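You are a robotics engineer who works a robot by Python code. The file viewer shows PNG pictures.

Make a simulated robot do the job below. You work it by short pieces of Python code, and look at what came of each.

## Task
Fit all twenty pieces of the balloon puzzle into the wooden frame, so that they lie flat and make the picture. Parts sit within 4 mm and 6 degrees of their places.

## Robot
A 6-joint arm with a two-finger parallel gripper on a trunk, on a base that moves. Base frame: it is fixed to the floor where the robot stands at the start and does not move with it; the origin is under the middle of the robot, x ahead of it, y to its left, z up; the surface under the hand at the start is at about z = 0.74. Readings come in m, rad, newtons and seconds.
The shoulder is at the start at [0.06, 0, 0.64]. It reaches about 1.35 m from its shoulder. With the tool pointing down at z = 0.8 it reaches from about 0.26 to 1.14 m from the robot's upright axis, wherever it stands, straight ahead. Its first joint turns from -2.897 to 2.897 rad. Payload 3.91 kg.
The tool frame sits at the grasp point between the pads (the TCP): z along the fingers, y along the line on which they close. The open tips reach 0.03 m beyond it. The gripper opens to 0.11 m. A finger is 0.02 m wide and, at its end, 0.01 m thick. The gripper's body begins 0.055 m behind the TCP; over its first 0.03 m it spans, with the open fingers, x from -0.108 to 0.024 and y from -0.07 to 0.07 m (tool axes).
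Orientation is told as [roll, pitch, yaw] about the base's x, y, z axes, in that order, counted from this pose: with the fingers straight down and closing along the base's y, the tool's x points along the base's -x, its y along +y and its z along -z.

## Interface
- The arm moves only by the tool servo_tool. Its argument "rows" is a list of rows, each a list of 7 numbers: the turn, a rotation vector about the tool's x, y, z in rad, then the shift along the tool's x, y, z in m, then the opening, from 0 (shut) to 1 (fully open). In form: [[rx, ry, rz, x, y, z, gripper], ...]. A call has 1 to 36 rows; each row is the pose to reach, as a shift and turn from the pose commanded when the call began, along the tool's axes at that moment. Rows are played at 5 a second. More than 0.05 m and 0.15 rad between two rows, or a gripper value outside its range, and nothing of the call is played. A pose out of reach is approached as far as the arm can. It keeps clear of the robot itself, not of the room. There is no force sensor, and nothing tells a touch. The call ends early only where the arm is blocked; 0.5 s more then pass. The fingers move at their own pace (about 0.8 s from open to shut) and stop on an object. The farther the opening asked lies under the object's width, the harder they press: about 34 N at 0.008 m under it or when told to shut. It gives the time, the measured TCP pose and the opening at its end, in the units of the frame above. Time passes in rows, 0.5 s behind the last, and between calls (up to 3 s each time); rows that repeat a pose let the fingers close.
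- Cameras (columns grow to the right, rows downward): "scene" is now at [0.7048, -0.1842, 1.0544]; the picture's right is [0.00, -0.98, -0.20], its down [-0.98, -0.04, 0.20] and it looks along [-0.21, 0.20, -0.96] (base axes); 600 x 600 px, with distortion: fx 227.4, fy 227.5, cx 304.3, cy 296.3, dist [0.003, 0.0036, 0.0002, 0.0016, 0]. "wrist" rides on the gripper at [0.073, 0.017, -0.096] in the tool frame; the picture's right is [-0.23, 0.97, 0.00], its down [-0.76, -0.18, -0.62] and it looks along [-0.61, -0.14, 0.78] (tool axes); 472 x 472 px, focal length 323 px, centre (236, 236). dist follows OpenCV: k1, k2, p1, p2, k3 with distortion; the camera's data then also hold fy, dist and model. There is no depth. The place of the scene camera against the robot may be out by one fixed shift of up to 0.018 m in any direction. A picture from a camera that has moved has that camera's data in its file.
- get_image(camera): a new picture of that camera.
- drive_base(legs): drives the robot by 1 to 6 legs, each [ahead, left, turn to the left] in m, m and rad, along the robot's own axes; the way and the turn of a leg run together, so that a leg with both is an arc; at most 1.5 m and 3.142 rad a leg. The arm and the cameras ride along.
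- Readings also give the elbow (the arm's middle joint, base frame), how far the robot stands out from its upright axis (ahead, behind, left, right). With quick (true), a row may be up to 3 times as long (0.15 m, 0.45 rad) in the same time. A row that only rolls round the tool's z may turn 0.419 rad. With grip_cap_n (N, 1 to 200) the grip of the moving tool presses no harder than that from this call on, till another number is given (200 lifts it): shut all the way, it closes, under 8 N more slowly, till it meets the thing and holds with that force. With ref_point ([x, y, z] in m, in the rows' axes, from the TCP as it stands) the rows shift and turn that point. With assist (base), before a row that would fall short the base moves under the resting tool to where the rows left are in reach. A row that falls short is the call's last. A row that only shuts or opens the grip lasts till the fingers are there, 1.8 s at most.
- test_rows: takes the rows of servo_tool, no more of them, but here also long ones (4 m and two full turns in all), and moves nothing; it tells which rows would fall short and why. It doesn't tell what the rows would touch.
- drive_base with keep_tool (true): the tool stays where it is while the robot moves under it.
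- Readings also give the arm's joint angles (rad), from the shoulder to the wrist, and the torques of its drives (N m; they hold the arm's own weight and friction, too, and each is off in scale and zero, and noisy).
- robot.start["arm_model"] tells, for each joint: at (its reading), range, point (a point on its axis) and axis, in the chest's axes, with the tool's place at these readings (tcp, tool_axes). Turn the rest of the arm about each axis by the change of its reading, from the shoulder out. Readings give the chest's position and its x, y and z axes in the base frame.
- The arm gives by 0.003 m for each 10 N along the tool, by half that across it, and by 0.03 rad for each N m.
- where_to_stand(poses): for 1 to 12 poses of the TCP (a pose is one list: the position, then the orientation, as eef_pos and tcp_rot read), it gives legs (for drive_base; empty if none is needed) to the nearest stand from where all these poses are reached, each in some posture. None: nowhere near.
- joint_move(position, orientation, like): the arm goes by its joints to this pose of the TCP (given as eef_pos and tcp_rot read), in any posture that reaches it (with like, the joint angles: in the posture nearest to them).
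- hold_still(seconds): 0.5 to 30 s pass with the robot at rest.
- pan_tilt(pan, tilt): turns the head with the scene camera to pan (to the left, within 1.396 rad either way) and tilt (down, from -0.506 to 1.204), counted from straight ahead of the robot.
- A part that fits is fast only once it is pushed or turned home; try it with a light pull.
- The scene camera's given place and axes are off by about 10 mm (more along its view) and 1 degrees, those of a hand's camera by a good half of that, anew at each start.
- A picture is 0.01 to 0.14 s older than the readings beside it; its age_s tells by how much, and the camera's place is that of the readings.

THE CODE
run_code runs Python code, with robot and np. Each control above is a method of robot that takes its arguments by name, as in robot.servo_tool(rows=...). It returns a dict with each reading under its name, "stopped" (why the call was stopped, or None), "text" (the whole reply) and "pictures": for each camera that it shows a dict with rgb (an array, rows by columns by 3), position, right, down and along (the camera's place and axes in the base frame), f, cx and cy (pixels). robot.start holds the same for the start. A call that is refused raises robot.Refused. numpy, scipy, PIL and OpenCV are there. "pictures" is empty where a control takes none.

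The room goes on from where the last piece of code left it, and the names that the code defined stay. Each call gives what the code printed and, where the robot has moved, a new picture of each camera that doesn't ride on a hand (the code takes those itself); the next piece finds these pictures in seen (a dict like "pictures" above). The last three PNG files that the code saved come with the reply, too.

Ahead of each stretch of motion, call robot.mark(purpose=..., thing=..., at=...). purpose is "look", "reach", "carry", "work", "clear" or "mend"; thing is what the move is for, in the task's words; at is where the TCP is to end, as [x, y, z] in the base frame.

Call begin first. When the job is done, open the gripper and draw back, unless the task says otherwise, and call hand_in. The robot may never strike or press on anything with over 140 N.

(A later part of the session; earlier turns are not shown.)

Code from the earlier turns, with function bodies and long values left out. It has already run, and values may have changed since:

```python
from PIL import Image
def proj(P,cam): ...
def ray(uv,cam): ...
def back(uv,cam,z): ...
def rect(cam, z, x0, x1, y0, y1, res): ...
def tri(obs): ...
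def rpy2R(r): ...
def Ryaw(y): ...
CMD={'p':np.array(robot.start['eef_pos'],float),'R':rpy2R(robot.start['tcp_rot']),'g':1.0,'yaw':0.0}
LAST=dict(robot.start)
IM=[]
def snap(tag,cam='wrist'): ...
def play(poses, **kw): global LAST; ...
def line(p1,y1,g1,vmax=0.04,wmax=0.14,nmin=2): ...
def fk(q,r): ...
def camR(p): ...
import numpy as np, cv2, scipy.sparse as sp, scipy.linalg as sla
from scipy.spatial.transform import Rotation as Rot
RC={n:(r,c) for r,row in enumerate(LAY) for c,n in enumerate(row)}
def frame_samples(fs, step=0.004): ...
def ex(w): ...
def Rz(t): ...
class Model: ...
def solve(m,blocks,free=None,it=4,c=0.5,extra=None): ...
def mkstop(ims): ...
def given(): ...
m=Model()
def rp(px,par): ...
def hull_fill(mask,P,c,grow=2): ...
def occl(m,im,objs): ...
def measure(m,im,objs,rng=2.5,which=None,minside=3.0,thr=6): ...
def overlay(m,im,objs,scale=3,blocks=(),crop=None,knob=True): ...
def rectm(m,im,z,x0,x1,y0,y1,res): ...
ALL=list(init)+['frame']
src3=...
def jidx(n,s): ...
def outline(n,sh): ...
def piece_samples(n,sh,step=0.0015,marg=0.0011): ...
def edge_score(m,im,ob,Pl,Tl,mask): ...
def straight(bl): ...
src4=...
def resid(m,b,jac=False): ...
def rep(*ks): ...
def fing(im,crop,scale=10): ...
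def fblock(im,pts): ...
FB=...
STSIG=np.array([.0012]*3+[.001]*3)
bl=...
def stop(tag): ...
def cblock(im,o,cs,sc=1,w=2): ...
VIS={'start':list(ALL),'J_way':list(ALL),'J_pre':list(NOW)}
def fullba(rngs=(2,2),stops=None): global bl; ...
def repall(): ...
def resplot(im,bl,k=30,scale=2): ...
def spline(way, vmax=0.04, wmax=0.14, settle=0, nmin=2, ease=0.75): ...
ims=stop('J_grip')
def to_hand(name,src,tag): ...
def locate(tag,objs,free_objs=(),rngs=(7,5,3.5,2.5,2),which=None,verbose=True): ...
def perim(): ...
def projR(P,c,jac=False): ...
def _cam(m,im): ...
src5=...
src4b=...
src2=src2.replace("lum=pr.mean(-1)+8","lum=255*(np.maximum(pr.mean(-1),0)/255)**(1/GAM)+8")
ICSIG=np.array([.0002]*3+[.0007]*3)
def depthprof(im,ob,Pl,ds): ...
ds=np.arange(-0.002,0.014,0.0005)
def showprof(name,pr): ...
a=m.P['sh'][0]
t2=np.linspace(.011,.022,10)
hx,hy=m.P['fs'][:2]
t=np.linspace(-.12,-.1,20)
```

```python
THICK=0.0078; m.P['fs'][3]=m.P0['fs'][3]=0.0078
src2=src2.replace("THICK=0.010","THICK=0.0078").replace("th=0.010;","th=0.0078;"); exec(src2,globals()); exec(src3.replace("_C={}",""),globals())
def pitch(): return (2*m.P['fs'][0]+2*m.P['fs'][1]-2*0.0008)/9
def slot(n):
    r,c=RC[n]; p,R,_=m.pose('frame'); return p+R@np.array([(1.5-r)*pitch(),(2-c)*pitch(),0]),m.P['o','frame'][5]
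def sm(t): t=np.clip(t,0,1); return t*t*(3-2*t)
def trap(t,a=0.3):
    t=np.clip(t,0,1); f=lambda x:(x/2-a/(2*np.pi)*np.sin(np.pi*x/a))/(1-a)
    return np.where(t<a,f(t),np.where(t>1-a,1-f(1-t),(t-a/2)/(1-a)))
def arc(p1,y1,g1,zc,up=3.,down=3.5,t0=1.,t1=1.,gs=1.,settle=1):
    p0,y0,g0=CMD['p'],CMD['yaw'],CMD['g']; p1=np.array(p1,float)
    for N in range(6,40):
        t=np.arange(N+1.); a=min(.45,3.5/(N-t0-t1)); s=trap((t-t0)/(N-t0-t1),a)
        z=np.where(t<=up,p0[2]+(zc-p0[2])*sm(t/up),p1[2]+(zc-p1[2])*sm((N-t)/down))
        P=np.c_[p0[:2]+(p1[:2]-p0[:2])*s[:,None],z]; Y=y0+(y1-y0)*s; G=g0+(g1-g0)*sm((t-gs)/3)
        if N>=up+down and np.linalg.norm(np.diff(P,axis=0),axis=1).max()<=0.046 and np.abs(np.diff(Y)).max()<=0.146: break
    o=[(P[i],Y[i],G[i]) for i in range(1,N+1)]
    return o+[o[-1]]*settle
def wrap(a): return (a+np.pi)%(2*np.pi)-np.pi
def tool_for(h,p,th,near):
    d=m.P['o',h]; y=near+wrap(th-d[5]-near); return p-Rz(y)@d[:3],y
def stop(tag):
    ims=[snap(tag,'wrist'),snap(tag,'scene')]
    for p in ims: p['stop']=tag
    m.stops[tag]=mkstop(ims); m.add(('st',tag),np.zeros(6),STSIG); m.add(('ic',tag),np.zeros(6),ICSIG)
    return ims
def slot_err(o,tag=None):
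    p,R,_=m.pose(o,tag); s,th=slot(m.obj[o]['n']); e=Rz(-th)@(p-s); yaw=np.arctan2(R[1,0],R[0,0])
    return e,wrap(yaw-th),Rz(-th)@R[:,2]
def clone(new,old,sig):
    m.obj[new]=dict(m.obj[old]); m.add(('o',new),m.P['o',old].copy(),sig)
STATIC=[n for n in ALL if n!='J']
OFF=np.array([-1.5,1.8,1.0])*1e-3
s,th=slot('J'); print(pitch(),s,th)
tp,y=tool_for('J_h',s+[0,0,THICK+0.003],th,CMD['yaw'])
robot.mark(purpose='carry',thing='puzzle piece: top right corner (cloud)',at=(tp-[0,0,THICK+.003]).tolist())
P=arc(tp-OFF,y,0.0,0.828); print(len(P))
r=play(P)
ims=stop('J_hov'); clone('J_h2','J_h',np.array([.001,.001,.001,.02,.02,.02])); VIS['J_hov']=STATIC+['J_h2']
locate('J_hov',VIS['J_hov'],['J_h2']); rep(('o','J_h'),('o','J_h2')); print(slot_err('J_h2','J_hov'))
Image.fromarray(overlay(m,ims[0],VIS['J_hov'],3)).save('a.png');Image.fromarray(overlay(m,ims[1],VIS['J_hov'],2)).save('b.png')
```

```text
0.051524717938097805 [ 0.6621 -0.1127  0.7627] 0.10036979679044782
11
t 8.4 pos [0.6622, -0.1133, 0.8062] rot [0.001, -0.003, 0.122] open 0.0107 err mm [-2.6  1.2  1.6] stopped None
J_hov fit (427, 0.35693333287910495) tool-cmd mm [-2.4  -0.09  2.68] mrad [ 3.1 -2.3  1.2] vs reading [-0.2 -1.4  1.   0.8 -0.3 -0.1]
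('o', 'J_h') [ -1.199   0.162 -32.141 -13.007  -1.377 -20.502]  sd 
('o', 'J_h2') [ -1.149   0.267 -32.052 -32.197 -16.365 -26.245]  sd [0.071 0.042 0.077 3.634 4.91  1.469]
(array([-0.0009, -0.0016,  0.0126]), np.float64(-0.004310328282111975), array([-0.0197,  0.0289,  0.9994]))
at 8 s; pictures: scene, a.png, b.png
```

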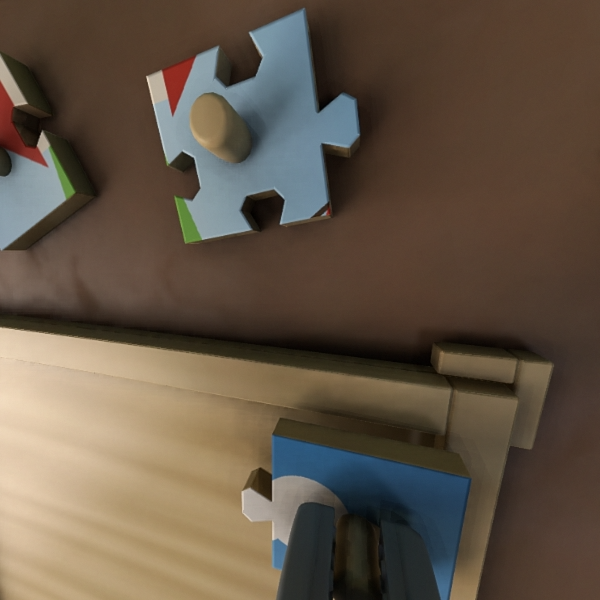

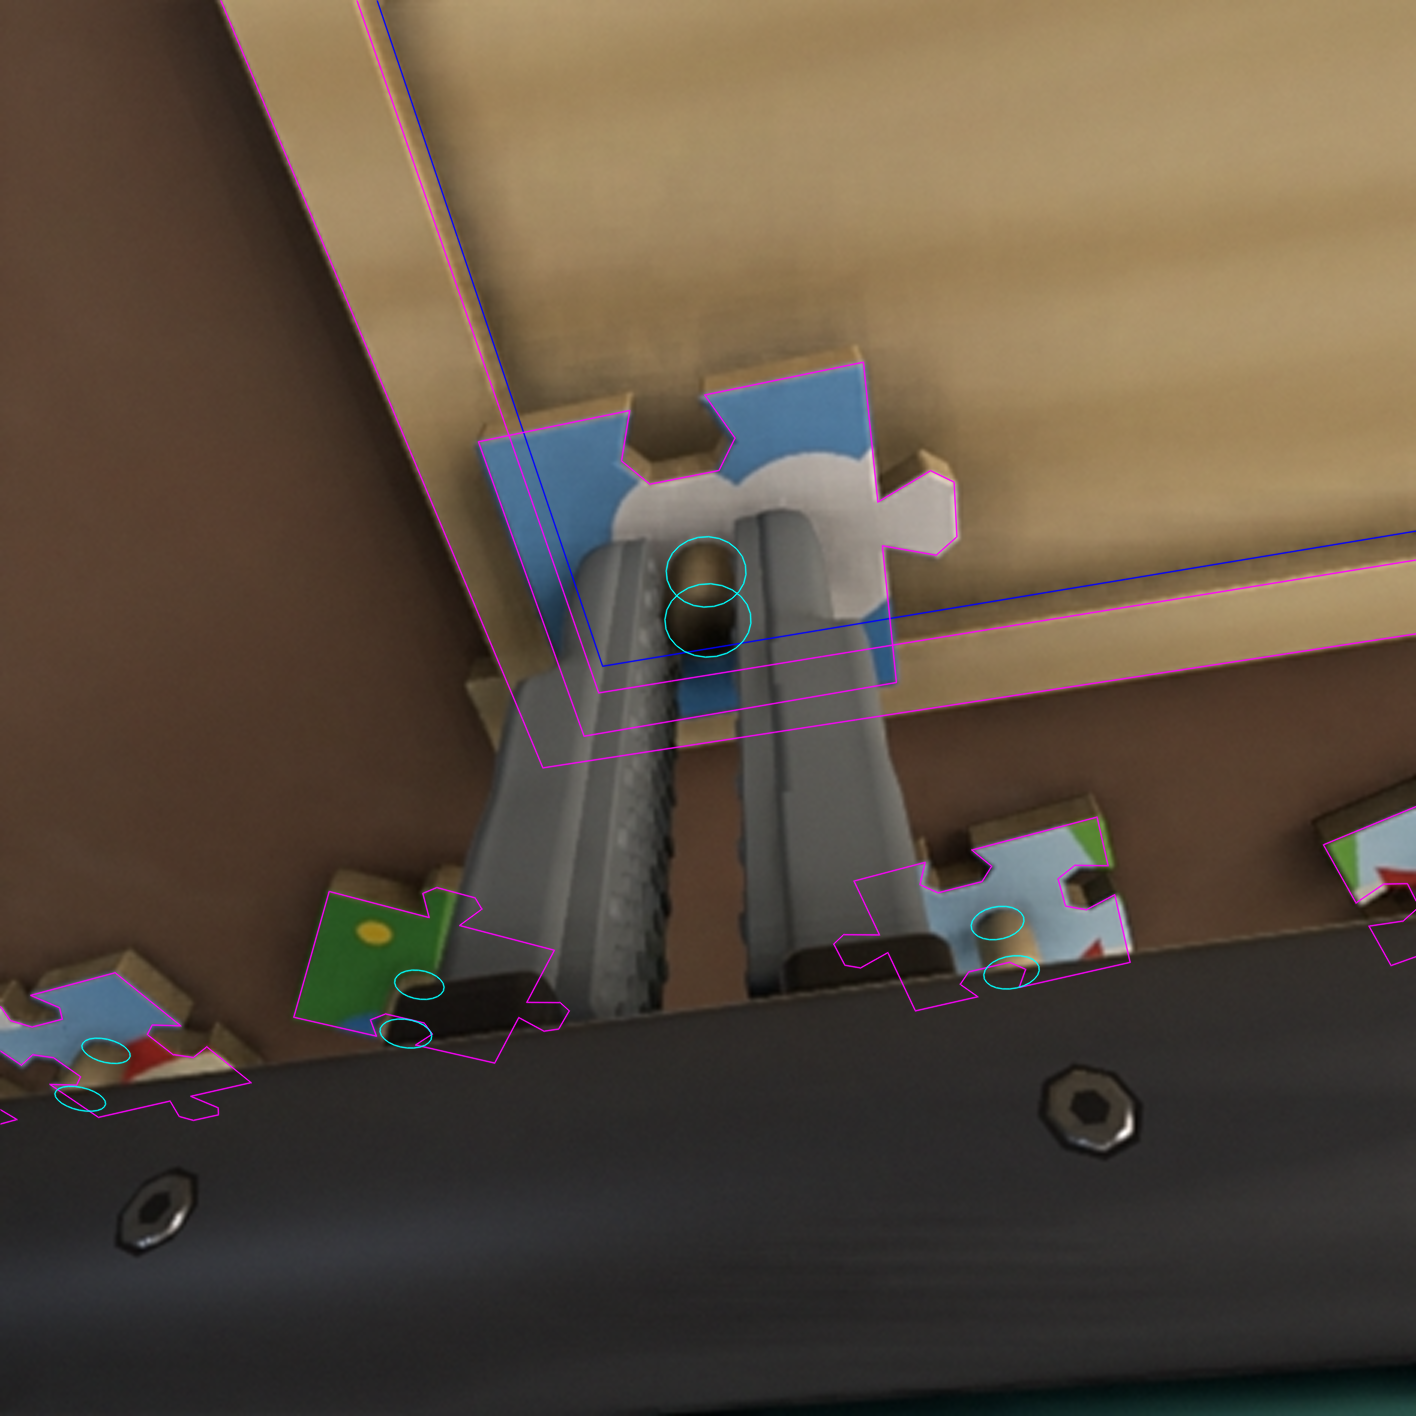

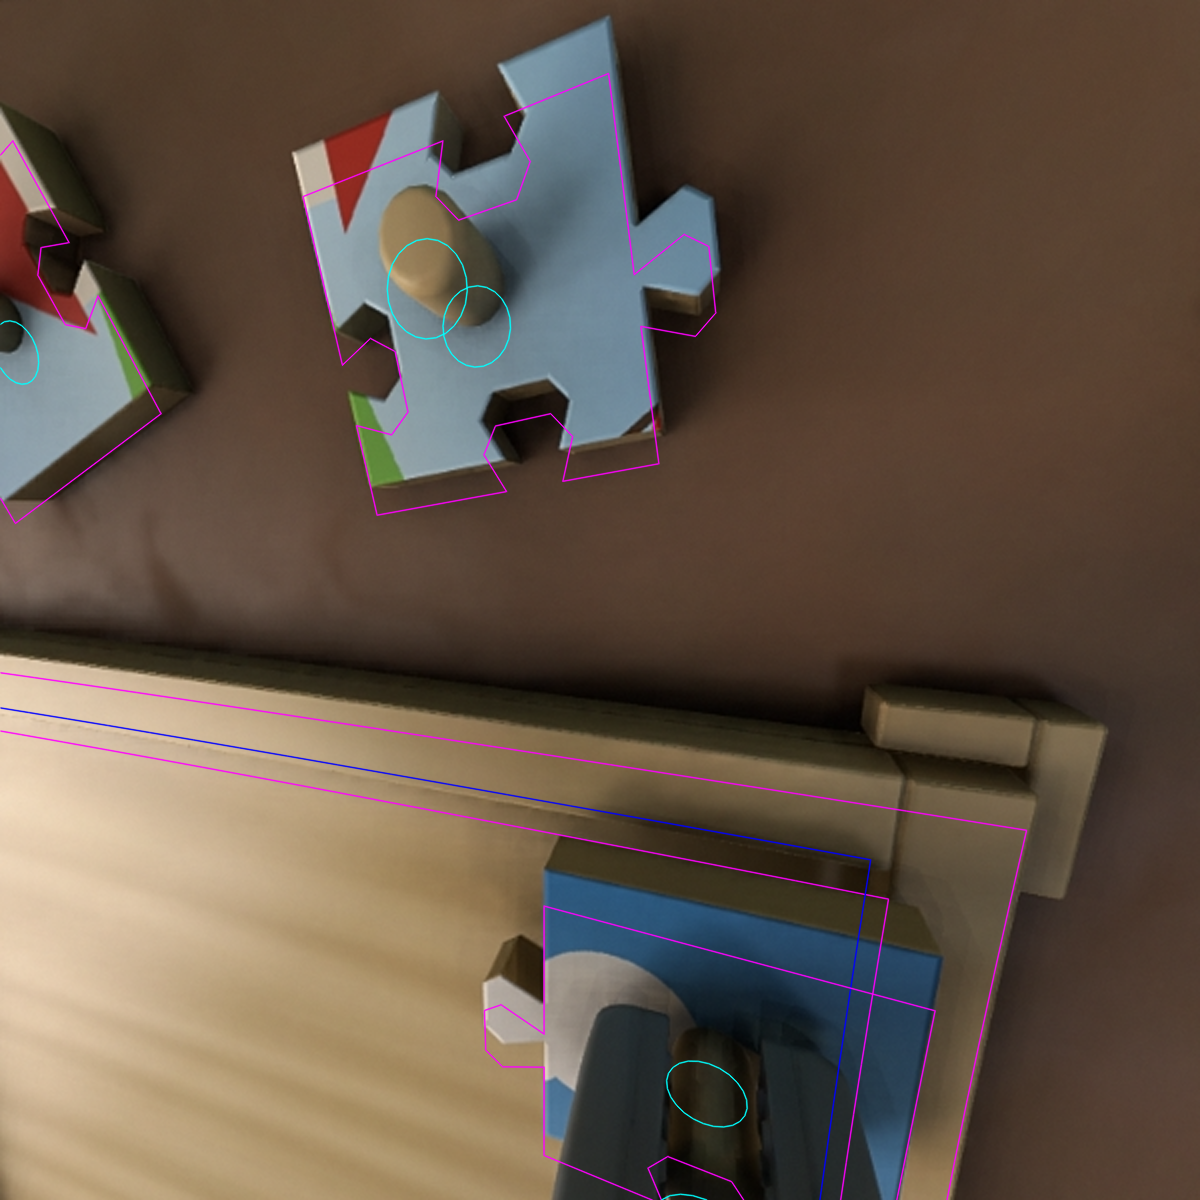

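```python
print(LAST['text'])
for a,b in zip(IM[0::2],IM[1::2]): print(camR(a).T@(b['position']-a['position'])*1e3,Rot.from_matrix(camR(a).T@camR(b)).as_rotvec(),b['age_s'],b['f'],b['cx'],b['cy'])
m.P['o','J_h2']=m.P['o','J_h'].copy()
im=ims[1]
cb=[cblock(im,'D',[(609,16),(662,428),(372,487),(293,153)],2),cblock(im,'J_h2',[(546,869),(941,958),None,(547,1137)],2),cblock(im,'C',[(5,499),None,None,(150,388)],2)]
m.SIG['ic','J_hov']=np.array([.01]*3+[.1]*3)
print(solve(m,cb,free=lambda k:k==('ic','J_hov'),c=50)); rep(('ic','J_hov'))
for rng in(4,3,2,2):
    b=sum([measure(m,i,VIS['J_hov'],rng) for i in ims],[]); print(solve(m,b,free=lambda k:k in(('ic','J_hov'),('st','J_hov'),('o','J_h2'))))
rep(('ic','J_hov'),('o','J_h2')); print(slot_err('J_h2','J_hov'))
Image.fromarray(overlay(m,ims[1],VIS['J_hov'],2)).save('b.png')
```

```text
time: 8.4
eef_pos: [0.6622, -0.1133, 0.8062]
tcp_rot: [0.001, -0.003, 0.122]
opening: 0.0107
joint angles: [0.187, 0.096, 0.0, 1.955, 0.002, 1.087, -0.311]
joint torques: [0.82, -26.07, 0.28, -19.04, -0.05, 0.01, -0.19]
elbow: [0.1636, -0.0203, 1.2271]
joints allow a turn about the tool's z of: [3.316, -2.618]
robot x, y, heading: [-0.002, 0.0006, 0.002]
stands out: [0.785, 0.305, 0.305, 0.305]
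chest position: [0.0626, 0.001, 0.6393]
chest axes: [[1.0, 0.0001, -0.0034], [-0.0001, 1.0, 0.0005], [0.0034, -0.0005, 1.0]]
head pan, tilt: [0.204, 0.208]
[ 44.5797  63.081  163.1184] [ 0.3736 -1.2841  2.6472] 0.127 227.4 304.3 296.3
[ 44.806   62.4444 164.1837] [ 0.3745 -1.2844  2.6484] 0.129 227.4 304.3 296.3
[ 44.8276  63.0579 165.3914] [ 0.3715 -1.2856  2.6473] 0.106 227.4 304.3 296.3
[ 44.6718  63.1195 163.3085] [ 0.3718 -1.285   2.6495] 0.107 227.4 304.3 296.3
[ 43.2172  63.1068 163.9914] [ 0.3715 -1.2849  2.6493] 0.109 227.4 304.3 296.3
(18, 1.0900112022169401)
('ic', 'J_hov') [ 5.033  0.656 -0.062  6.352  6.626  5.115]  sd [0.226 0.151 0.099 1.488 1.891 1.141]
(674, 0.35731555322860337)
(671, 0.30577365449558697)
(670, 0.2689022526445276)
(668, 0.2659204246888553)
('ic', 'J_hov') [ 5.798  0.226 -0.047 -2.315  1.579  0.127]  sd [0.1   0.072 0.094 0.693 0.943 0.582]
('o', 'J_h2') [ -1.198   0.382 -32.213 -10.87    1.162 -18.83 ]  sd [0.069 0.046 0.122 1.993 3.138 1.41 ]
(array([-0.0001, -0.0019,  0.0116]), np.float64(0.0017703840520399972), array([-0.001 ,  0.0098,  1.    ]))
at 8 s; pictures: b.png
```

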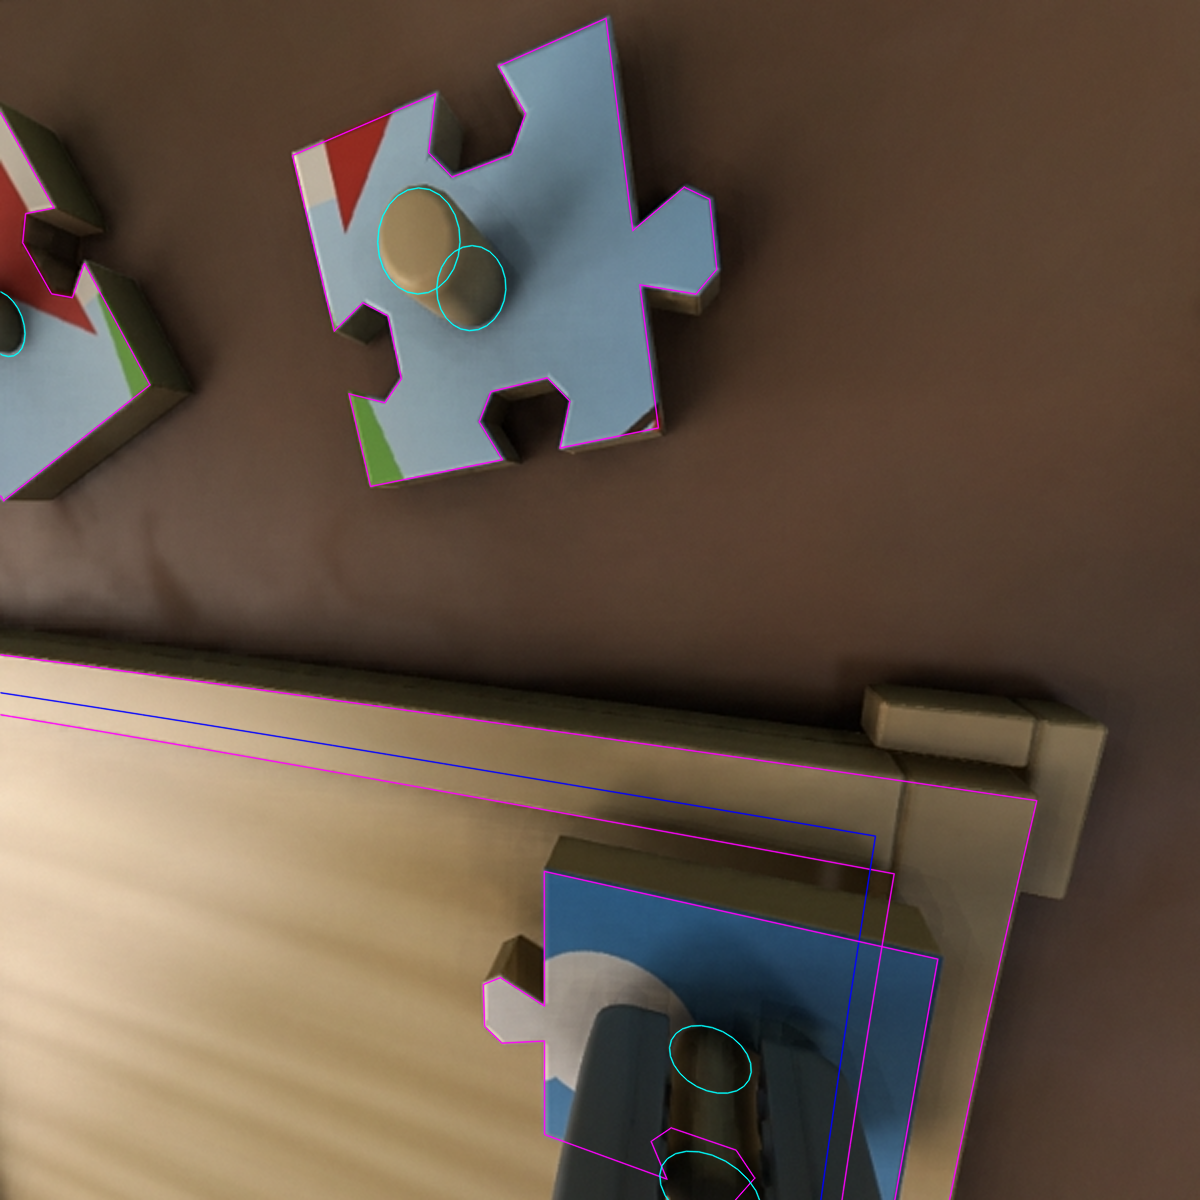

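```python
src5=src5.replace("c.update(position=p+R@(t+d[:3])","c.update(position=p+R@(t+d[:3])+m.P['vs',im['cam']]"); exec(src5,globals())
src4b=src4b.replace("    q=uv-","    J['vs',im['cam']]=-g\n    q=uv-"); exec(src4b,globals())
m.add(('vs','scene'),np.zeros(3),np.array([.015,.015,1e-5])); m.add(('vs','wrist'),np.zeros(3),np.array([.003,.003,1e-5]))
bl=sum([measure(m,im,VIS[im['stop']],2) for im in IM],[])
m.SIG['ic','J_hov']=ICSIG
print(solve(m,bl+FB,it=4,c=30)); print(solve(m,bl+FB,it=4,c=1))
fullba((2,2)); repall(); rep(('vs','scene'),('vs','wrist'),('o','J_h'),('o','J_h2'),*[('ic',t) for t in VIS],*[('st',t) for t in VIS]); perim(); print(slot_err('J_h2','J_hov'))
for b in FB: print(resid(m,b))
```

```text
(7236, 0.16343419907163417)
(7236, 0.1583914187397466)
(7161, 0.15000027169201832)
(7160, 0.15087444025484736)
sh [25.354 25.353  3.429  6.542  4.221  7.397 10.476  4.942  7.723  4.813  6.46  10.432]  sd [0.122 0.124 0.05  0.054 0.091 0.097 0.058 0.05  0.056 0.079 0.079 0.057]
zmat [757.154]  sd [0.813]
fs [104.31  130.488  14.958   7.8  ]  sd [0.511 0.651 0.086 5.   ]
fg [   9.538   29.751    0.714 1000.   ]  sd [0.123 0.441 0.206 0.001]
('o', 'frame') [573.938 -15.943 761.979  -0.006  -0.009  99.377]  sd [0.828 1.046 0.803 0.099 0.1   2.575]
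('cam', 'wrist') [-2.758  1.447  6.046  8.151 -1.495 -2.402]  sd [0.76  0.696 0.725 1.948 2.58  2.712]
('cam', 'scene') [  2.634 -12.744 -14.813 -12.647 -13.829  -4.268]  sd [0.803 0.806 0.525 1.51  1.499 2.563]
('K', 'wrist') [ 0.003 -1.076  1.421 -0.001  0.001 -0.001  0.    -0.001]  sd [0.003 0.902 1.582 0.002 0.003 0.003 0.001 0.001]
('K', 'scene') [ 0.002 -0.977  0.081  0.001 -0.     0.    -0.    -0.   ]  sd [0.004 0.533 0.581 0.001 0.    0.001 0.    0.   ]
('eb', 'wrist') [0.628]  sd [0.073]
('eb', 'scene') [0.094]  sd [0.056]
('vs', 'scene') [-2.294 -9.598  0.   ]  sd [0.679 0.773 0.01 ]
('vs', 'wrist') [-0.054 -0.819 -0.   ]  sd [0.539 0.659 0.01 ]
('o', 'J_h') [ -0.429   0.071 -32.729 -13.044  -1.624 -20.951]  sd [0.234 0.188 0.469 1.942 3.219 2.836]
('o', 'J_h2') [ -0.952   0.229 -32.809 -12.386  -0.476 -19.542]  sd [0.28  0.224 0.467 1.994 3.348 2.815]
('ic', 'start') [ 0.016 -0.021 -0.001 -0.03  -0.145 -0.212]  sd [0.19  0.184 0.187 0.558 0.603 0.528]
('ic', 'J_way') [-0.023 -0.018 -0.05   0.086 -0.002 -0.171]  sd [0.138 0.129 0.126 0.507 0.532 0.461]
('ic', 'J_pre') [ 0.023 -0.057  0.194  0.236 -0.036 -0.077]  sd [0.135 0.135 0.117 0.532 0.573 0.478]
('ic', 'J_grip') [-0.006  0.072 -0.106  0.2   -0.264  0.304]  sd [0.141 0.139 0.128 0.549 0.588 0.513]
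('ic', 'J_hov') [-0.01   0.021 -0.04  -0.506  0.429  0.152]  sd [0.198 0.192 0.131 0.592 0.607 0.551]
('st', 'start') [-0.466  0.324  0.176  0.442 -0.531  0.523]  sd [0.76  0.602 0.979 0.7   0.79  0.593]
('st', 'J_way') [ 0.108 -0.072 -1.018 -0.307 -0.547 -0.386]  sd [0.554 0.551 0.558 0.603 0.646 0.547]
('st', 'J_pre') [ 0.166 -0.065  0.272 -0.111  0.736  1.353]  sd [0.584 0.568 0.603 0.627 0.662 0.562]
('st', 'J_grip') [-0.118  0.477  0.381 -0.078 -0.413 -0.745]  sd [0.62  0.604 0.656 0.648 0.684 0.582]
('st', 'J_hov') [ 0.338 -0.526  0.192 -0.303  0.868 -0.725]  sd [0.652 0.7   0.623 0.67  0.825 0.655]
start wrist 0.117 661 0.104 [-0.75  0.86  0.02] [ 1.3 -0.2  0.4]
start scene 0.127 1637 0.134 [-0.75  0.86  0.02] [ 1.3 -0.2  0.4]
J_way wrist 0.119 738 0.124 [-2.63  3.13  0.03] [ 4.3  2.6 -0.3]
J_way scene 0.129 1689 0.162 [-2.63  3.13  0.03] [ 4.3  2.6 -0.3]
J_pre wrist 0.13 351 0.15 [-2.63  2.57  1.96] [ 3.1 -3.1  0.6]
J_pre scene 0.106 672 0.201 [-2.63  2.57  1.96] [ 3.1 -3.1  0.6]
J_grip wrist 0.131 296 0.167 [-2.27  1.66  0.85] [ 0.9  3.1 -1.7]
J_grip scene 0.107 431 0.204 [-2.27  1.66  0.85] [ 0.9  3.1 -1.7]
J_hov wrist 0.133 264 0.196 [-1.89  0.82  1.83] [ 2.  -1.1  0.6]
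J_hov scene 0.109 401 0.202 [-1.89  0.82  1.83] [ 2.  -1.1  0.6]
(array([-0.    , -0.0018,  0.0117]), np.float64(0.0025369825610686014), array([-0.0021,  0.0105,  0.9999]))
[ 1.1165 -0.1777  0.0318 -0.0247  0.066   0.5579 -0.1029 -0.4754]
[ 0.1141 -0.0512  0.0595  0.4834 -0.2272 -0.1024]
[ 0.096  -0.0841 -0.0404  0.0961  0.0267 -0.0217]
at 8 s; pictures: none, as the robot has not moved
```

```python
for c in('wrist','scene'):
    k=('K',c); m.P0[k]=np.array([0,-.5,-.5,0,0,0,0,0]); m.SIG[k]=np.array([.002,1,1,.0005,.0002,.0003,.0001,.0001])
m.SIG['vs','wrist']=np.ones(3)*1e-5
STSIG=np.array([.0005]*3+[.0008]*3); ICSIG=np.array([.0001]*3+[.0003]*3)
for t in VIS: m.SIG['st',t]=STSIG; m.SIG['ic',t]=ICSIG
VIS['J_hov']=STATIC+['J_h']
fullba((2,2)); repall(); rep(('vs','scene'),('o','J_h'),*[('st',t) for t in VIS]); perim(); print(pitch(),slot_err('J_h','J_hov'))
print(np.round(m.P['sh'][12:]*1e3,2))
```

```text
(7162, 0.15393406953625435)
(7160, 0.15194715857925312)
sh [25.448 25.454  3.443  6.567  4.241  7.416 10.509  4.96   7.746  4.833  6.466 10.467]  sd [0.06  0.063 0.048 0.046 0.089 0.091 0.038 0.046 0.046 0.077 0.075 0.036]
zmat [756.911]  sd [0.582]
fs [104.744 130.994  15.014   7.8  ]  sd [0.255 0.331 0.06  5.   ]
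fg [   9.594   29.905    0.812 1000.   ]  sd [0.13  0.489 0.131 0.001]
('o', 'frame') [573.595 -15.217 761.71   -0.003  -0.006  98.685]  sd [0.547 0.549 0.581 0.099 0.1   2.422]
('cam', 'wrist') [-2.798  0.756  6.295  5.967  1.158 -3.344]  sd [0.228 0.228 0.574 0.756 1.252 2.364]
('cam', 'scene') [  2.328 -13.442 -14.633 -11.061 -13.834  -4.281]  sd [0.325 0.295 0.52  0.616 0.676 2.362]
('K', 'wrist') [ 0.001 -0.323 -0.012  0.     0.     0.     0.    -0.   ]  sd [0.001 0.336 0.482 0.    0.    0.    0.    0.   ]
('K', 'scene') [ 0.    -0.584 -0.124  0.    -0.     0.    -0.    -0.   ]  sd [0.001 0.232 0.298 0.    0.    0.    0.    0.   ]
('eb', 'wrist') [0.603]  sd [0.071]
('eb', 'scene') [0.086]  sd [0.055]
('vs', 'scene') [-2.092 -8.933  0.   ]  sd [0.201 0.208 0.01 ]
('o', 'J_h') [ -0.621   0.106 -32.989 -12.534  -1.805 -21.037]  sd [0.131 0.101 0.51  1.394 2.495 2.559]
('st', 'start') [-0.559  0.329  0.28   0.538 -0.023  0.44 ]  sd [0.31  0.293 0.425 0.554 0.625 0.461]
('st', 'J_way') [ 0.213 -0.133 -0.976 -0.229 -0.426 -0.345]  sd [0.237 0.235 0.24  0.455 0.503 0.427]
('st', 'J_pre') [ 0.313 -0.178  0.233 -0.241  0.829  1.355]  sd [0.241 0.238 0.258 0.489 0.518 0.439]
('st', 'J_grip') [ 0.043  0.239  0.348 -0.194 -0.676 -0.726]  sd [0.263 0.259 0.28  0.51  0.545 0.459]
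('st', 'J_hov') [-0.004 -0.235  0.115 -0.184  0.577 -0.715]  sd [0.311 0.304 0.268 0.545 0.672 0.528]
start wrist 0.117 662 0.113 [-0.84  0.86  0.12] [1.4 0.3 0.3]
start scene 0.127 1632 0.127 [-0.84  0.86  0.12] [1.4 0.3 0.3]
J_way wrist 0.119 738 0.12 [-2.53  3.07  0.08] [ 4.4  2.7 -0.3]
J_way scene 0.129 1689 0.156 [-2.53  3.07  0.08] [ 4.4  2.7 -0.3]
J_pre wrist 0.13 351 0.149 [-2.48  2.46  1.92] [ 2.9 -3.   0.6]
J_pre scene 0.106 675 0.187 [-2.48  2.46  1.92] [ 2.9 -3.   0.6]
J_grip wrist 0.131 298 0.211 [-2.11  1.43  0.82] [ 0.8  2.8 -1.7]
J_grip scene 0.107 431 0.231 [-2.11  1.43  0.82] [ 0.8  2.8 -1.7]
J_hov wrist 0.133 263 0.306 [-2.24  1.11  1.76] [ 2.1 -1.4  0.6]
J_hov scene 0.109 401 0.236 [-2.24  1.11  1.76] [ 2.1 -1.4  0.6]
0.052208586187581216 (array([ 0.    , -0.0019,  0.0117]), np.float64(0.001749553435489215), array([-0.0037,  0.0105,  0.9999]))
[ 0.38  2.38  0.38 -2.48 -4.94  2.45  4.98 -0.03  5.02  4.99 -4.76 -0.01 -0.06 -0.17 -0.17  4.9   0.01 -2.54  1.68 -4.31  0.02 -2.54 -2.49 -4.94  2.53  4.96
 -2.64 -5.    0.04 -5.03 -0.2 ]
at 8 s; pictures: none, as the robot has not moved
```

```python
def pitch(): return 0.0522
def relocate(tag,objs,hand=None,rngs=(5,3.5,2.5,2)):
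    ims=stop(tag); VIS[tag]=list(objs); b=locate(tag,objs,[hand] if hand else [],rngs=rngs); return ims
e,dy,_=slot_err('J_h','J_hov'); th=m.P['o','frame'][5]
p1=CMD['p']-Rz(th)@np.array([e[0],e[1],0.0028]); y1=CMD['yaw']-dy
r=play([(CMD['p']+(p1-CMD['p'])*[1,1,.5],y1,0),(p1,y1,0)])
clone('J_h3','J_h',np.array([.0003,.0003,.0003,.005,.005,.005]))
ims=relocate('J_low',STATIC+['J_h3'],'J_h3'); print(slot_err('J_h3','J_low'))
Image.fromarray(overlay(m,ims[0],VIS['J_low'],3)).save('a.png')
```

```text
t 9.3 pos [0.6621, -0.1096, 0.8019] rot [0.001, -0.002, 0.122] open 0.0107 err mm [-2.5  3.   0.1] stopped None
J_low fit (648, 0.22771707389777007) tool-cmd mm [-2.86  2.22  2.23] mrad [ 2.3 -1.6  2. ] vs reading [-0.  -0.5  0.5  0.1  0.4 -0.5]
(array([-0.0005,  0.0012,  0.0093]), np.float64(0.0013559376643832444), array([-0.0039,  0.0104,  0.9999]))
at 9 s; pictures: scene, a.png
```

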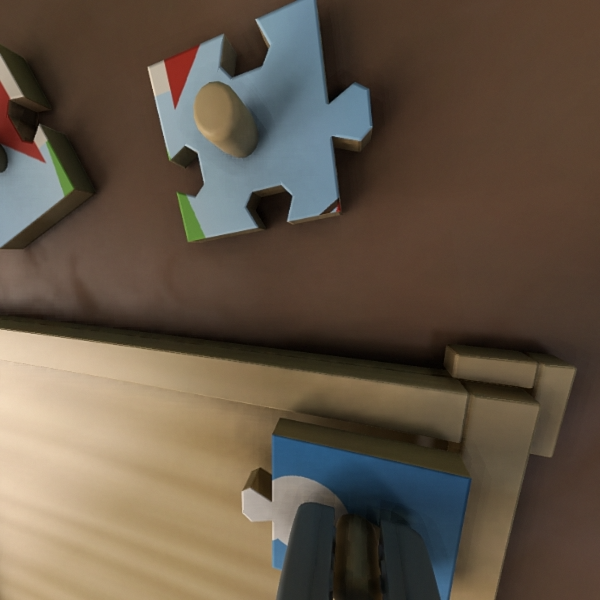

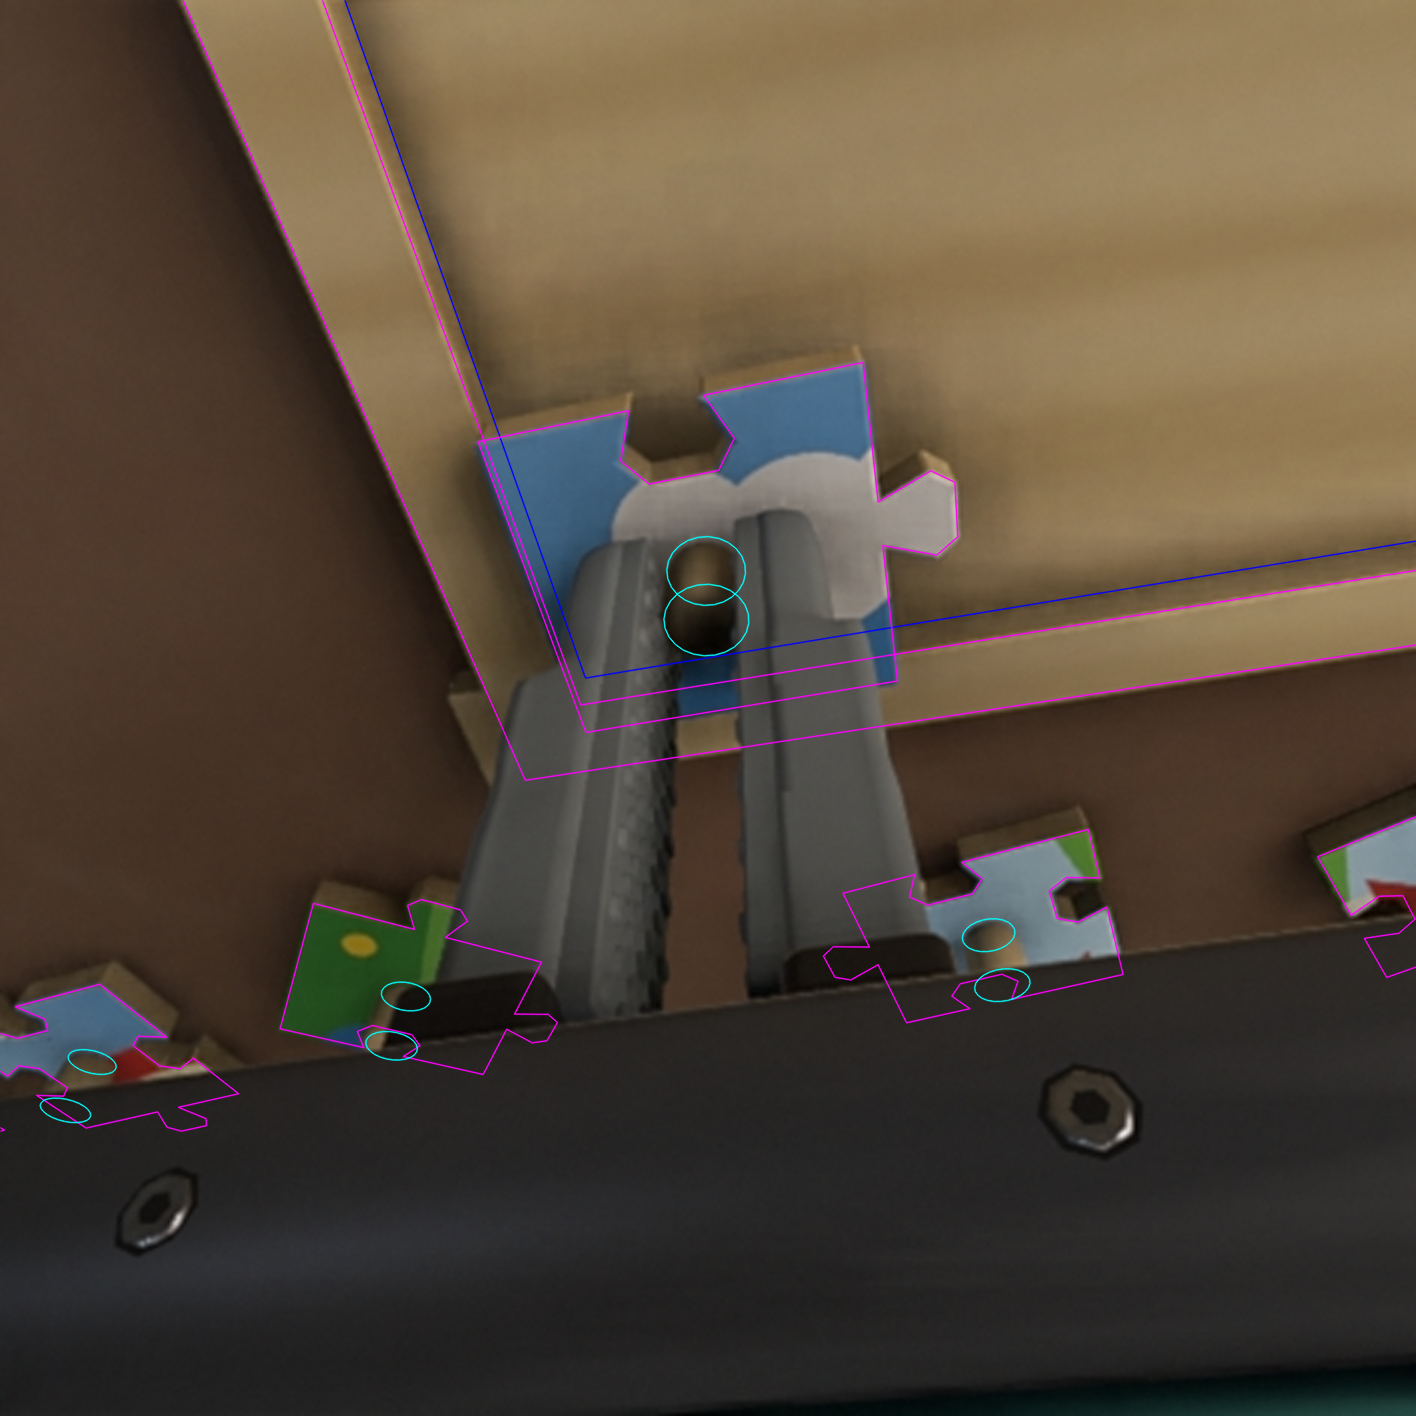

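```python
LAST=robot.hold_still(seconds=0.5); print(LAST['time'],LAST['eef_pos'],LAST['joint angles'])
ims=relocate('J_low2',STATIC+['J_h3'],'J_h3'); print(slot_err('J_h3','J_low2'))
for im in IM[::2]: print(im['tag'],im['q'])
```

```text
9.8 [0.6622, -0.1097, 0.8019] [0.183, 0.096, 0.0, 1.96, 0.002, 1.082, -0.305]
J_low2 fit (641, 0.22185894271415124) tool-cmd mm [-2.89  2.19  1.84] mrad [ 2.2 -1.9  1.9] vs reading [-0.1 -0.5  0.1 -0.   0.5 -0.6]
(array([-0.0005,  0.0012,  0.0089]), np.float64(0.0011868470143583387), array([-0.0042,  0.0104,  0.9999]))
start [ 0.36   0.     0.     1.614  0.     1.524 -0.36 ]
J_way [0.339 0.082 0.    1.792 0.003 1.271 0.044]
J_pre [0.342 0.138 0.    1.892 0.005 1.108 0.18 ]
J_grip [0.363 0.194 0.    1.862 0.    1.086 0.162]
J_hov [ 0.187  0.096  0.     1.955  0.002  1.087 -0.311]
J_low [ 0.183  0.096  0.     1.96   0.002  1.082 -0.305]
J_low2 [ 0.183  0.096  0.     1.96   0.002  1.082 -0.305]
at 10 s; pictures: scene
```

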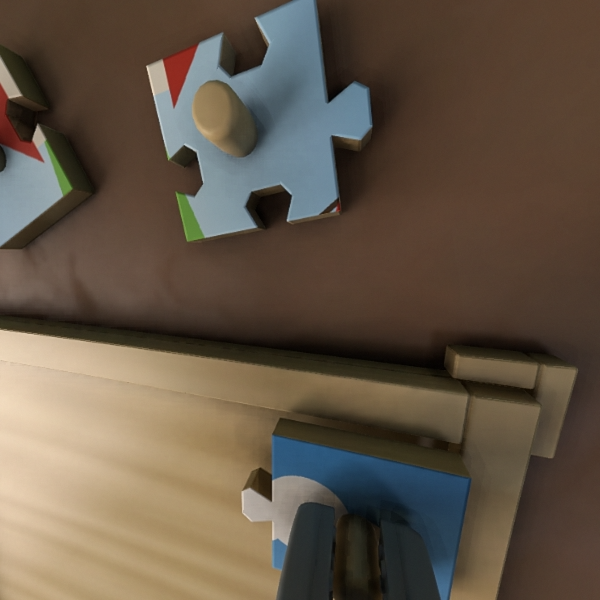

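```python
from scipy.optimize import least_squares
REF=dict(robot.start)
def ik(p,R,q0):
    def f(x):
        q=np.r_[x[:2],0,x[2:]]; a,e=fk(q,REF); return np.r_[a-p,0.3*Rot.from_matrix(rpy2R(e)@R.T).as_rotvec()]
    x=least_squares(f,np.delete(q0,2),xtol=1e-12).x; return np.r_[x[:2],0,x[2:]]
def jrep(L):
    for im in L:
        qc=ik(im['cmd_p'],im['cmd_R'],im['q']); p,R=m.tool(im['stop']); qt=ik(p,R,im['q'])
        print('%-8s'%im['tag'],'qcmd',np.round(np.delete(qc,2),4),'read-cmd',np.round(np.delete(im['q']-qc,2)*1e3,1),'vis-cmd',np.round(np.delete(qt-qc,2)*1e3,1))
jrep(IM[::2])
```

```text
start    qcmd [ 0.361   0.0073  1.6108 -0.0005  1.5222 -0.36  ] read-cmd [-1.  -7.3  3.2  0.5  1.8 -0. ] vis-cmd [-0.4 -1.6  1.5  1.2  0.9  0. ]
J_way    qcmd [0.3431 0.0929 1.7843 0.0001 1.2643 0.0408] read-cmd [ -4.1 -10.9   7.7   2.9   6.7   3.2] vis-cmd [-2.2 -4.3  4.9  3.4  3.4  1.4]
J_pre    qcmd [0.3447 0.1506 1.8831 0.0001 1.1079 0.1789] read-cmd [ -2.7 -12.6   8.9   4.9   0.1   1.1] vis-cmd [-1.1 -6.8  4.8  4.2  0.2 -1.4]
J_grip   qcmd [0.3648 0.2038 1.8567 0.0001 1.081  0.1587] read-cmd [-1.8 -9.8  5.3 -0.1  5.   3.3] vis-cmd [-0.9 -3.5  3.  -0.3  3.4  2.8]
J_hov    qcmd [ 0.1892  0.1081  1.9487  0.0001  1.0847 -0.3101] read-cmd [ -2.2 -12.1   6.3   1.9   2.3  -0.9] vis-cmd [-0.3 -5.3  3.   2.7  1.3 -1.5]
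J_low    qcmd [ 0.1862  0.1091  1.953   0.0001  1.0794 -0.3053] read-cmd [ -3.2 -13.1   7.    1.9   2.6   0.3] vis-cmd [-1.9 -7.   4.1  2.9  1.7 -1.5]
J_low2   qcmd [ 0.1862  0.1091  1.953   0.0001  1.0794 -0.3053] read-cmd [ -3.2 -13.1   7.    1.9   2.6   0.3] vis-cmd [-1.8 -6.9  4.7  2.9  0.7 -1.5]
at 10 s; pictures: none, as the robot has not moved
```

```python
e,dy,_=slot_err('J_h3','J_low2'); c=-Rz(th)@np.array([e[0],e[1],0]); p0=CMD['p'].copy(); y=CMD['yaw']
r=play([(p0+[0,0,-.003],y,0),(p0+c+[0,0,-.0065],y,0),(p0+c+[0,0,-.0082],y,0)])
clone('J_h4','J_h3',np.array([.0003,.0003,.0003,.005,.005,.005]))
ims=relocate('J_in',STATIC+['J_h4'],'J_h4'); print(slot_err('J_h4','J_in')); jrep([ims[0]]); print(LAST['joint torques'])
Image.fromarray(overlay(m,ims[0],VIS['J_in'],3)).save('a.png')
```

```text
t 10.7 pos [0.6619, -0.1114, 0.7951] rot [0.001, -0.002, 0.122] open 0.0107 err mm [-3.4  2.3  1.5] stopped None
J_in fit (532, 0.3362424631016554) tool-cmd mm [-2.18  2.42  2.33] mrad [ 2.6 -1.7  1.7] vs reading [ 0.1 -0.1  0.2  0.6 -0.5 -1.2]
(array([0.0008, 0.0002, 0.0012]), np.float64(0.0012647874880196142), array([-0.0034,  0.0097,  0.9999]))
J_in     qcmd [ 0.1878  0.1161  1.9608  0.0001  1.0646 -0.3069] read-cmd [ -4.8 -11.1   6.2   1.9   1.4  -0.1] vis-cmd [-2.3 -6.1  2.9  3.3  2.1 -1. ]
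[1.81, -25.87, 0.29, -19.9, 0.03, 0.0, -0.33]
at 11 s; pictures: scene, a.png
```

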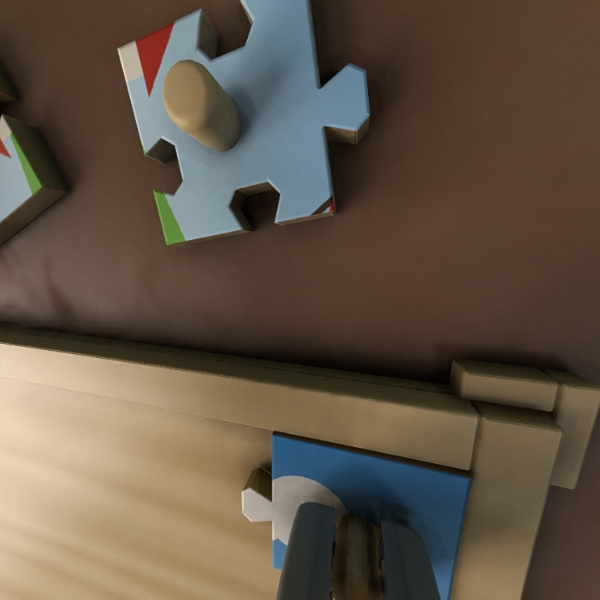

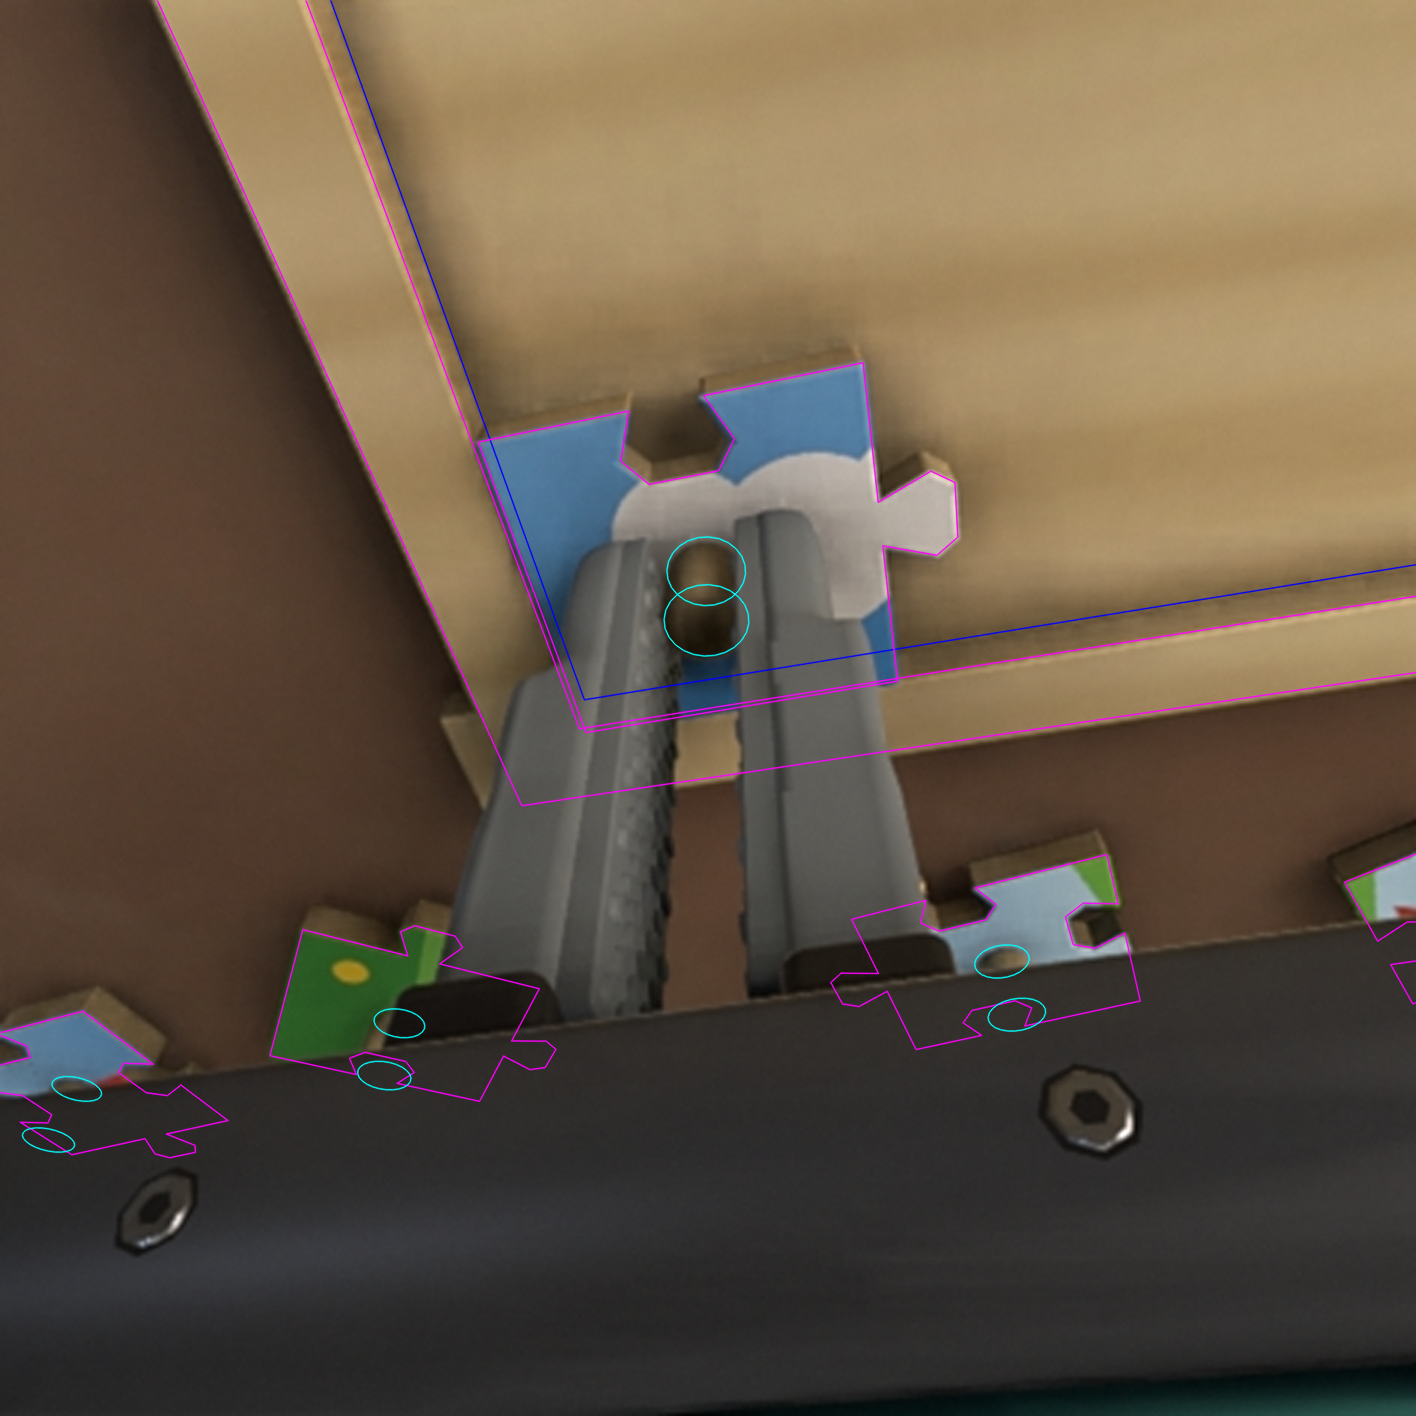

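```python
ORDER='JARSTKFIPBNLODCMHEGQ'
for n in ORDER[1:]: print(n,np.round(m.P['o',n][:2],4),round(np.degrees(m.P['o',n][5]),1),np.round(slot(n)[0][:2],4))
c0,c1,c2,c3=[m.cam(i) for i in IM[:4]]
L0=tri([(np.array([906,376])/3,c1),(np.array([528,466])/3,c3),(np.array([1277,712])/3,c2),(np.array([650,449])/2,c0)])
L1=tri([(np.array([860,183])/3,c1),(np.array([197,166])/3,c3),(np.array([673,521])/2,c0)]); L2=back(np.array([301,512])/3,c1,L0[2])
print(L0,L1,L2); LE=(L2-L0)/np.linalg.norm(L2-L0); LU=(L1-L0)-LE*((L1-L0)@LE); LU/=np.linalg.norm(LU); LN=np.cross(LU,LE); print(LE,LU,LN,np.linalg.norm(L2-L0))
HP=np.array([[x,y,z] for x in(-.108,.024) for y in(-.07,.07) for z in(-.055,-.085)]+[[x,y,-.005] for x in(-.105,-.07) for y in(-.01,.04)]+[[.095,y,-.07] for y in(-.02,.05)]+[[x,y,-.13] for x in(-.13,.11) for y in(-.09,.09)])
def lidgap(p,y):
    Q=HP@Ryaw(y).T+p-L0; a=Q@LE; u=Q@LU; d=Q@LN
    return np.min(np.where((a>-.03)&(a<.35)&(u<.32),d,np.hypot(np.maximum(d,0),np.maximum(-a,a-.325))))
print('tray',tri([(np.array([364,680])/2,c0),(np.array([1800,0])/3,c1)]) )
def rows_needed(d,dy): return max(d/0.036,abs(dy)/0.115)+0.25*abs(dy)/0.115
Y=np.radians(np.arange(-125,126,5.)); thf=m.P['o','frame'][5]
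def plan_yaws(order,p0,y0):
    best={(y0,):(0,[])}; pp=p0
    for n in order:
        g=np.array([*m.P['o',n][:2],0.789]); s=slot(n)[0]; new={}
        for yg in Y:
            if lidgap(g,yg)<0.022: continue
            for k in(-1,0,1):
                yp=yg+wrap(thf-m.P['o',n][5])+2*np.pi*k
                if abs(yp)>np.radians(125) or lidgap(s+[0,0,.033],yp)<0.022: continue
                c,h=min(((v[0]+rows_needed(np.linalg.norm(g[:2]-pp[:2]),yg-key[0]),v[1]) for key,v in best.items()),key=lambda t:t[0])
                new[(yp,)]=(c+rows_needed(np.linalg.norm(g[:2]-s[:2]),yp-yg)+0.6*(yg**2+yp**2),h+[(n,yg,yp)])
        best=new; pp=s
    return min(best.values(),key=lambda t:t[0])[1]
YP={n:(a,b) for n,a,b in plan_yaws(ORDER[1:],CMD['p'],CMD['yaw'])}
for n,(a,b) in YP.items(): print(n,round(np.degrees(a)),round(np.degrees(b)),round(lidgap(np.array([*m.P['o',n][:2],0.789]),a),3))
```

```text
A [0.7543 0.2549] 102.3 [ 0.6567 -0.0594]
R [0.5159 0.2175] -103.8 [ 0.6515 -0.0075]
S [0.4703 0.321 ] 94.2 [0.6464 0.0444]
T [0.4424 0.1587] 184.8 [0.6412 0.0964]
K [ 0.5829 -0.27  ] 197.8 [0.5893 0.0912]
F [ 0.7962 -0.2818] 104.9 [0.5944 0.0393]
I [ 0.7204 -0.3783] 194.3 [ 0.5996 -0.0126]
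P [0.6568 0.2355] 81.4 [ 0.6047 -0.0646]
B [0.7594 0.1262] 185.5 [ 0.6099 -0.1165]
N [ 0.4893 -0.2365] -88.4 [ 0.5579 -0.1217]
L [ 0.615 -0.375] 215.9 [ 0.5528 -0.0697]
O [0.6652 0.3217] 120.4 [ 0.5476 -0.0178]
D [ 0.7672 -0.0591] -73.6 [0.5425 0.0342]
C [0.7563 0.0406] 122.1 [0.5373 0.0861]
M [ 0.5115 -0.3864] 100.0 [0.4854 0.081 ]
H [ 0.7072 -0.3123] 93.4 [0.4905 0.029 ]
E [ 0.7768 -0.1938] 60.8 [ 0.4957 -0.0229]
G [ 0.8096 -0.3549] 107.5 [ 0.5008 -0.0749]
Q [0.5584 0.3036] 99.3 [ 0.506  -0.1268]
[ 0.86   -0.1304  0.7456] [ 0.8918 -0.1262  0.7992] [0.8258 0.2049 0.7456]
[-0.1014  0.9948  0.    ] [0.5106 0.0521 0.8582] [-0.8538 -0.0871  0.5133] 0.33710414545413914
tray [ 0.7748 -0.2832  0.9705]
A 45 -52 0.082
R -50 59 0.209
S 100 11 0.305
T 55 -124 0.279
K -125 43 0.233
F 40 -59 0.064
I -60 111 0.22
P 110 34 0.133
B 75 -105 0.025
N -105 -11 0.309
L -55 95 0.289
O 60 -55 0.164
D -55 24 0.024
C 65 -51 0.025
M 35 -59 0.313
H 20 -68 0.137
E -5 -60 0.025
G 20 -82 0.117
Q -15 -109 0.187
at 11 s; pictures: none, as the robot has not moved
```

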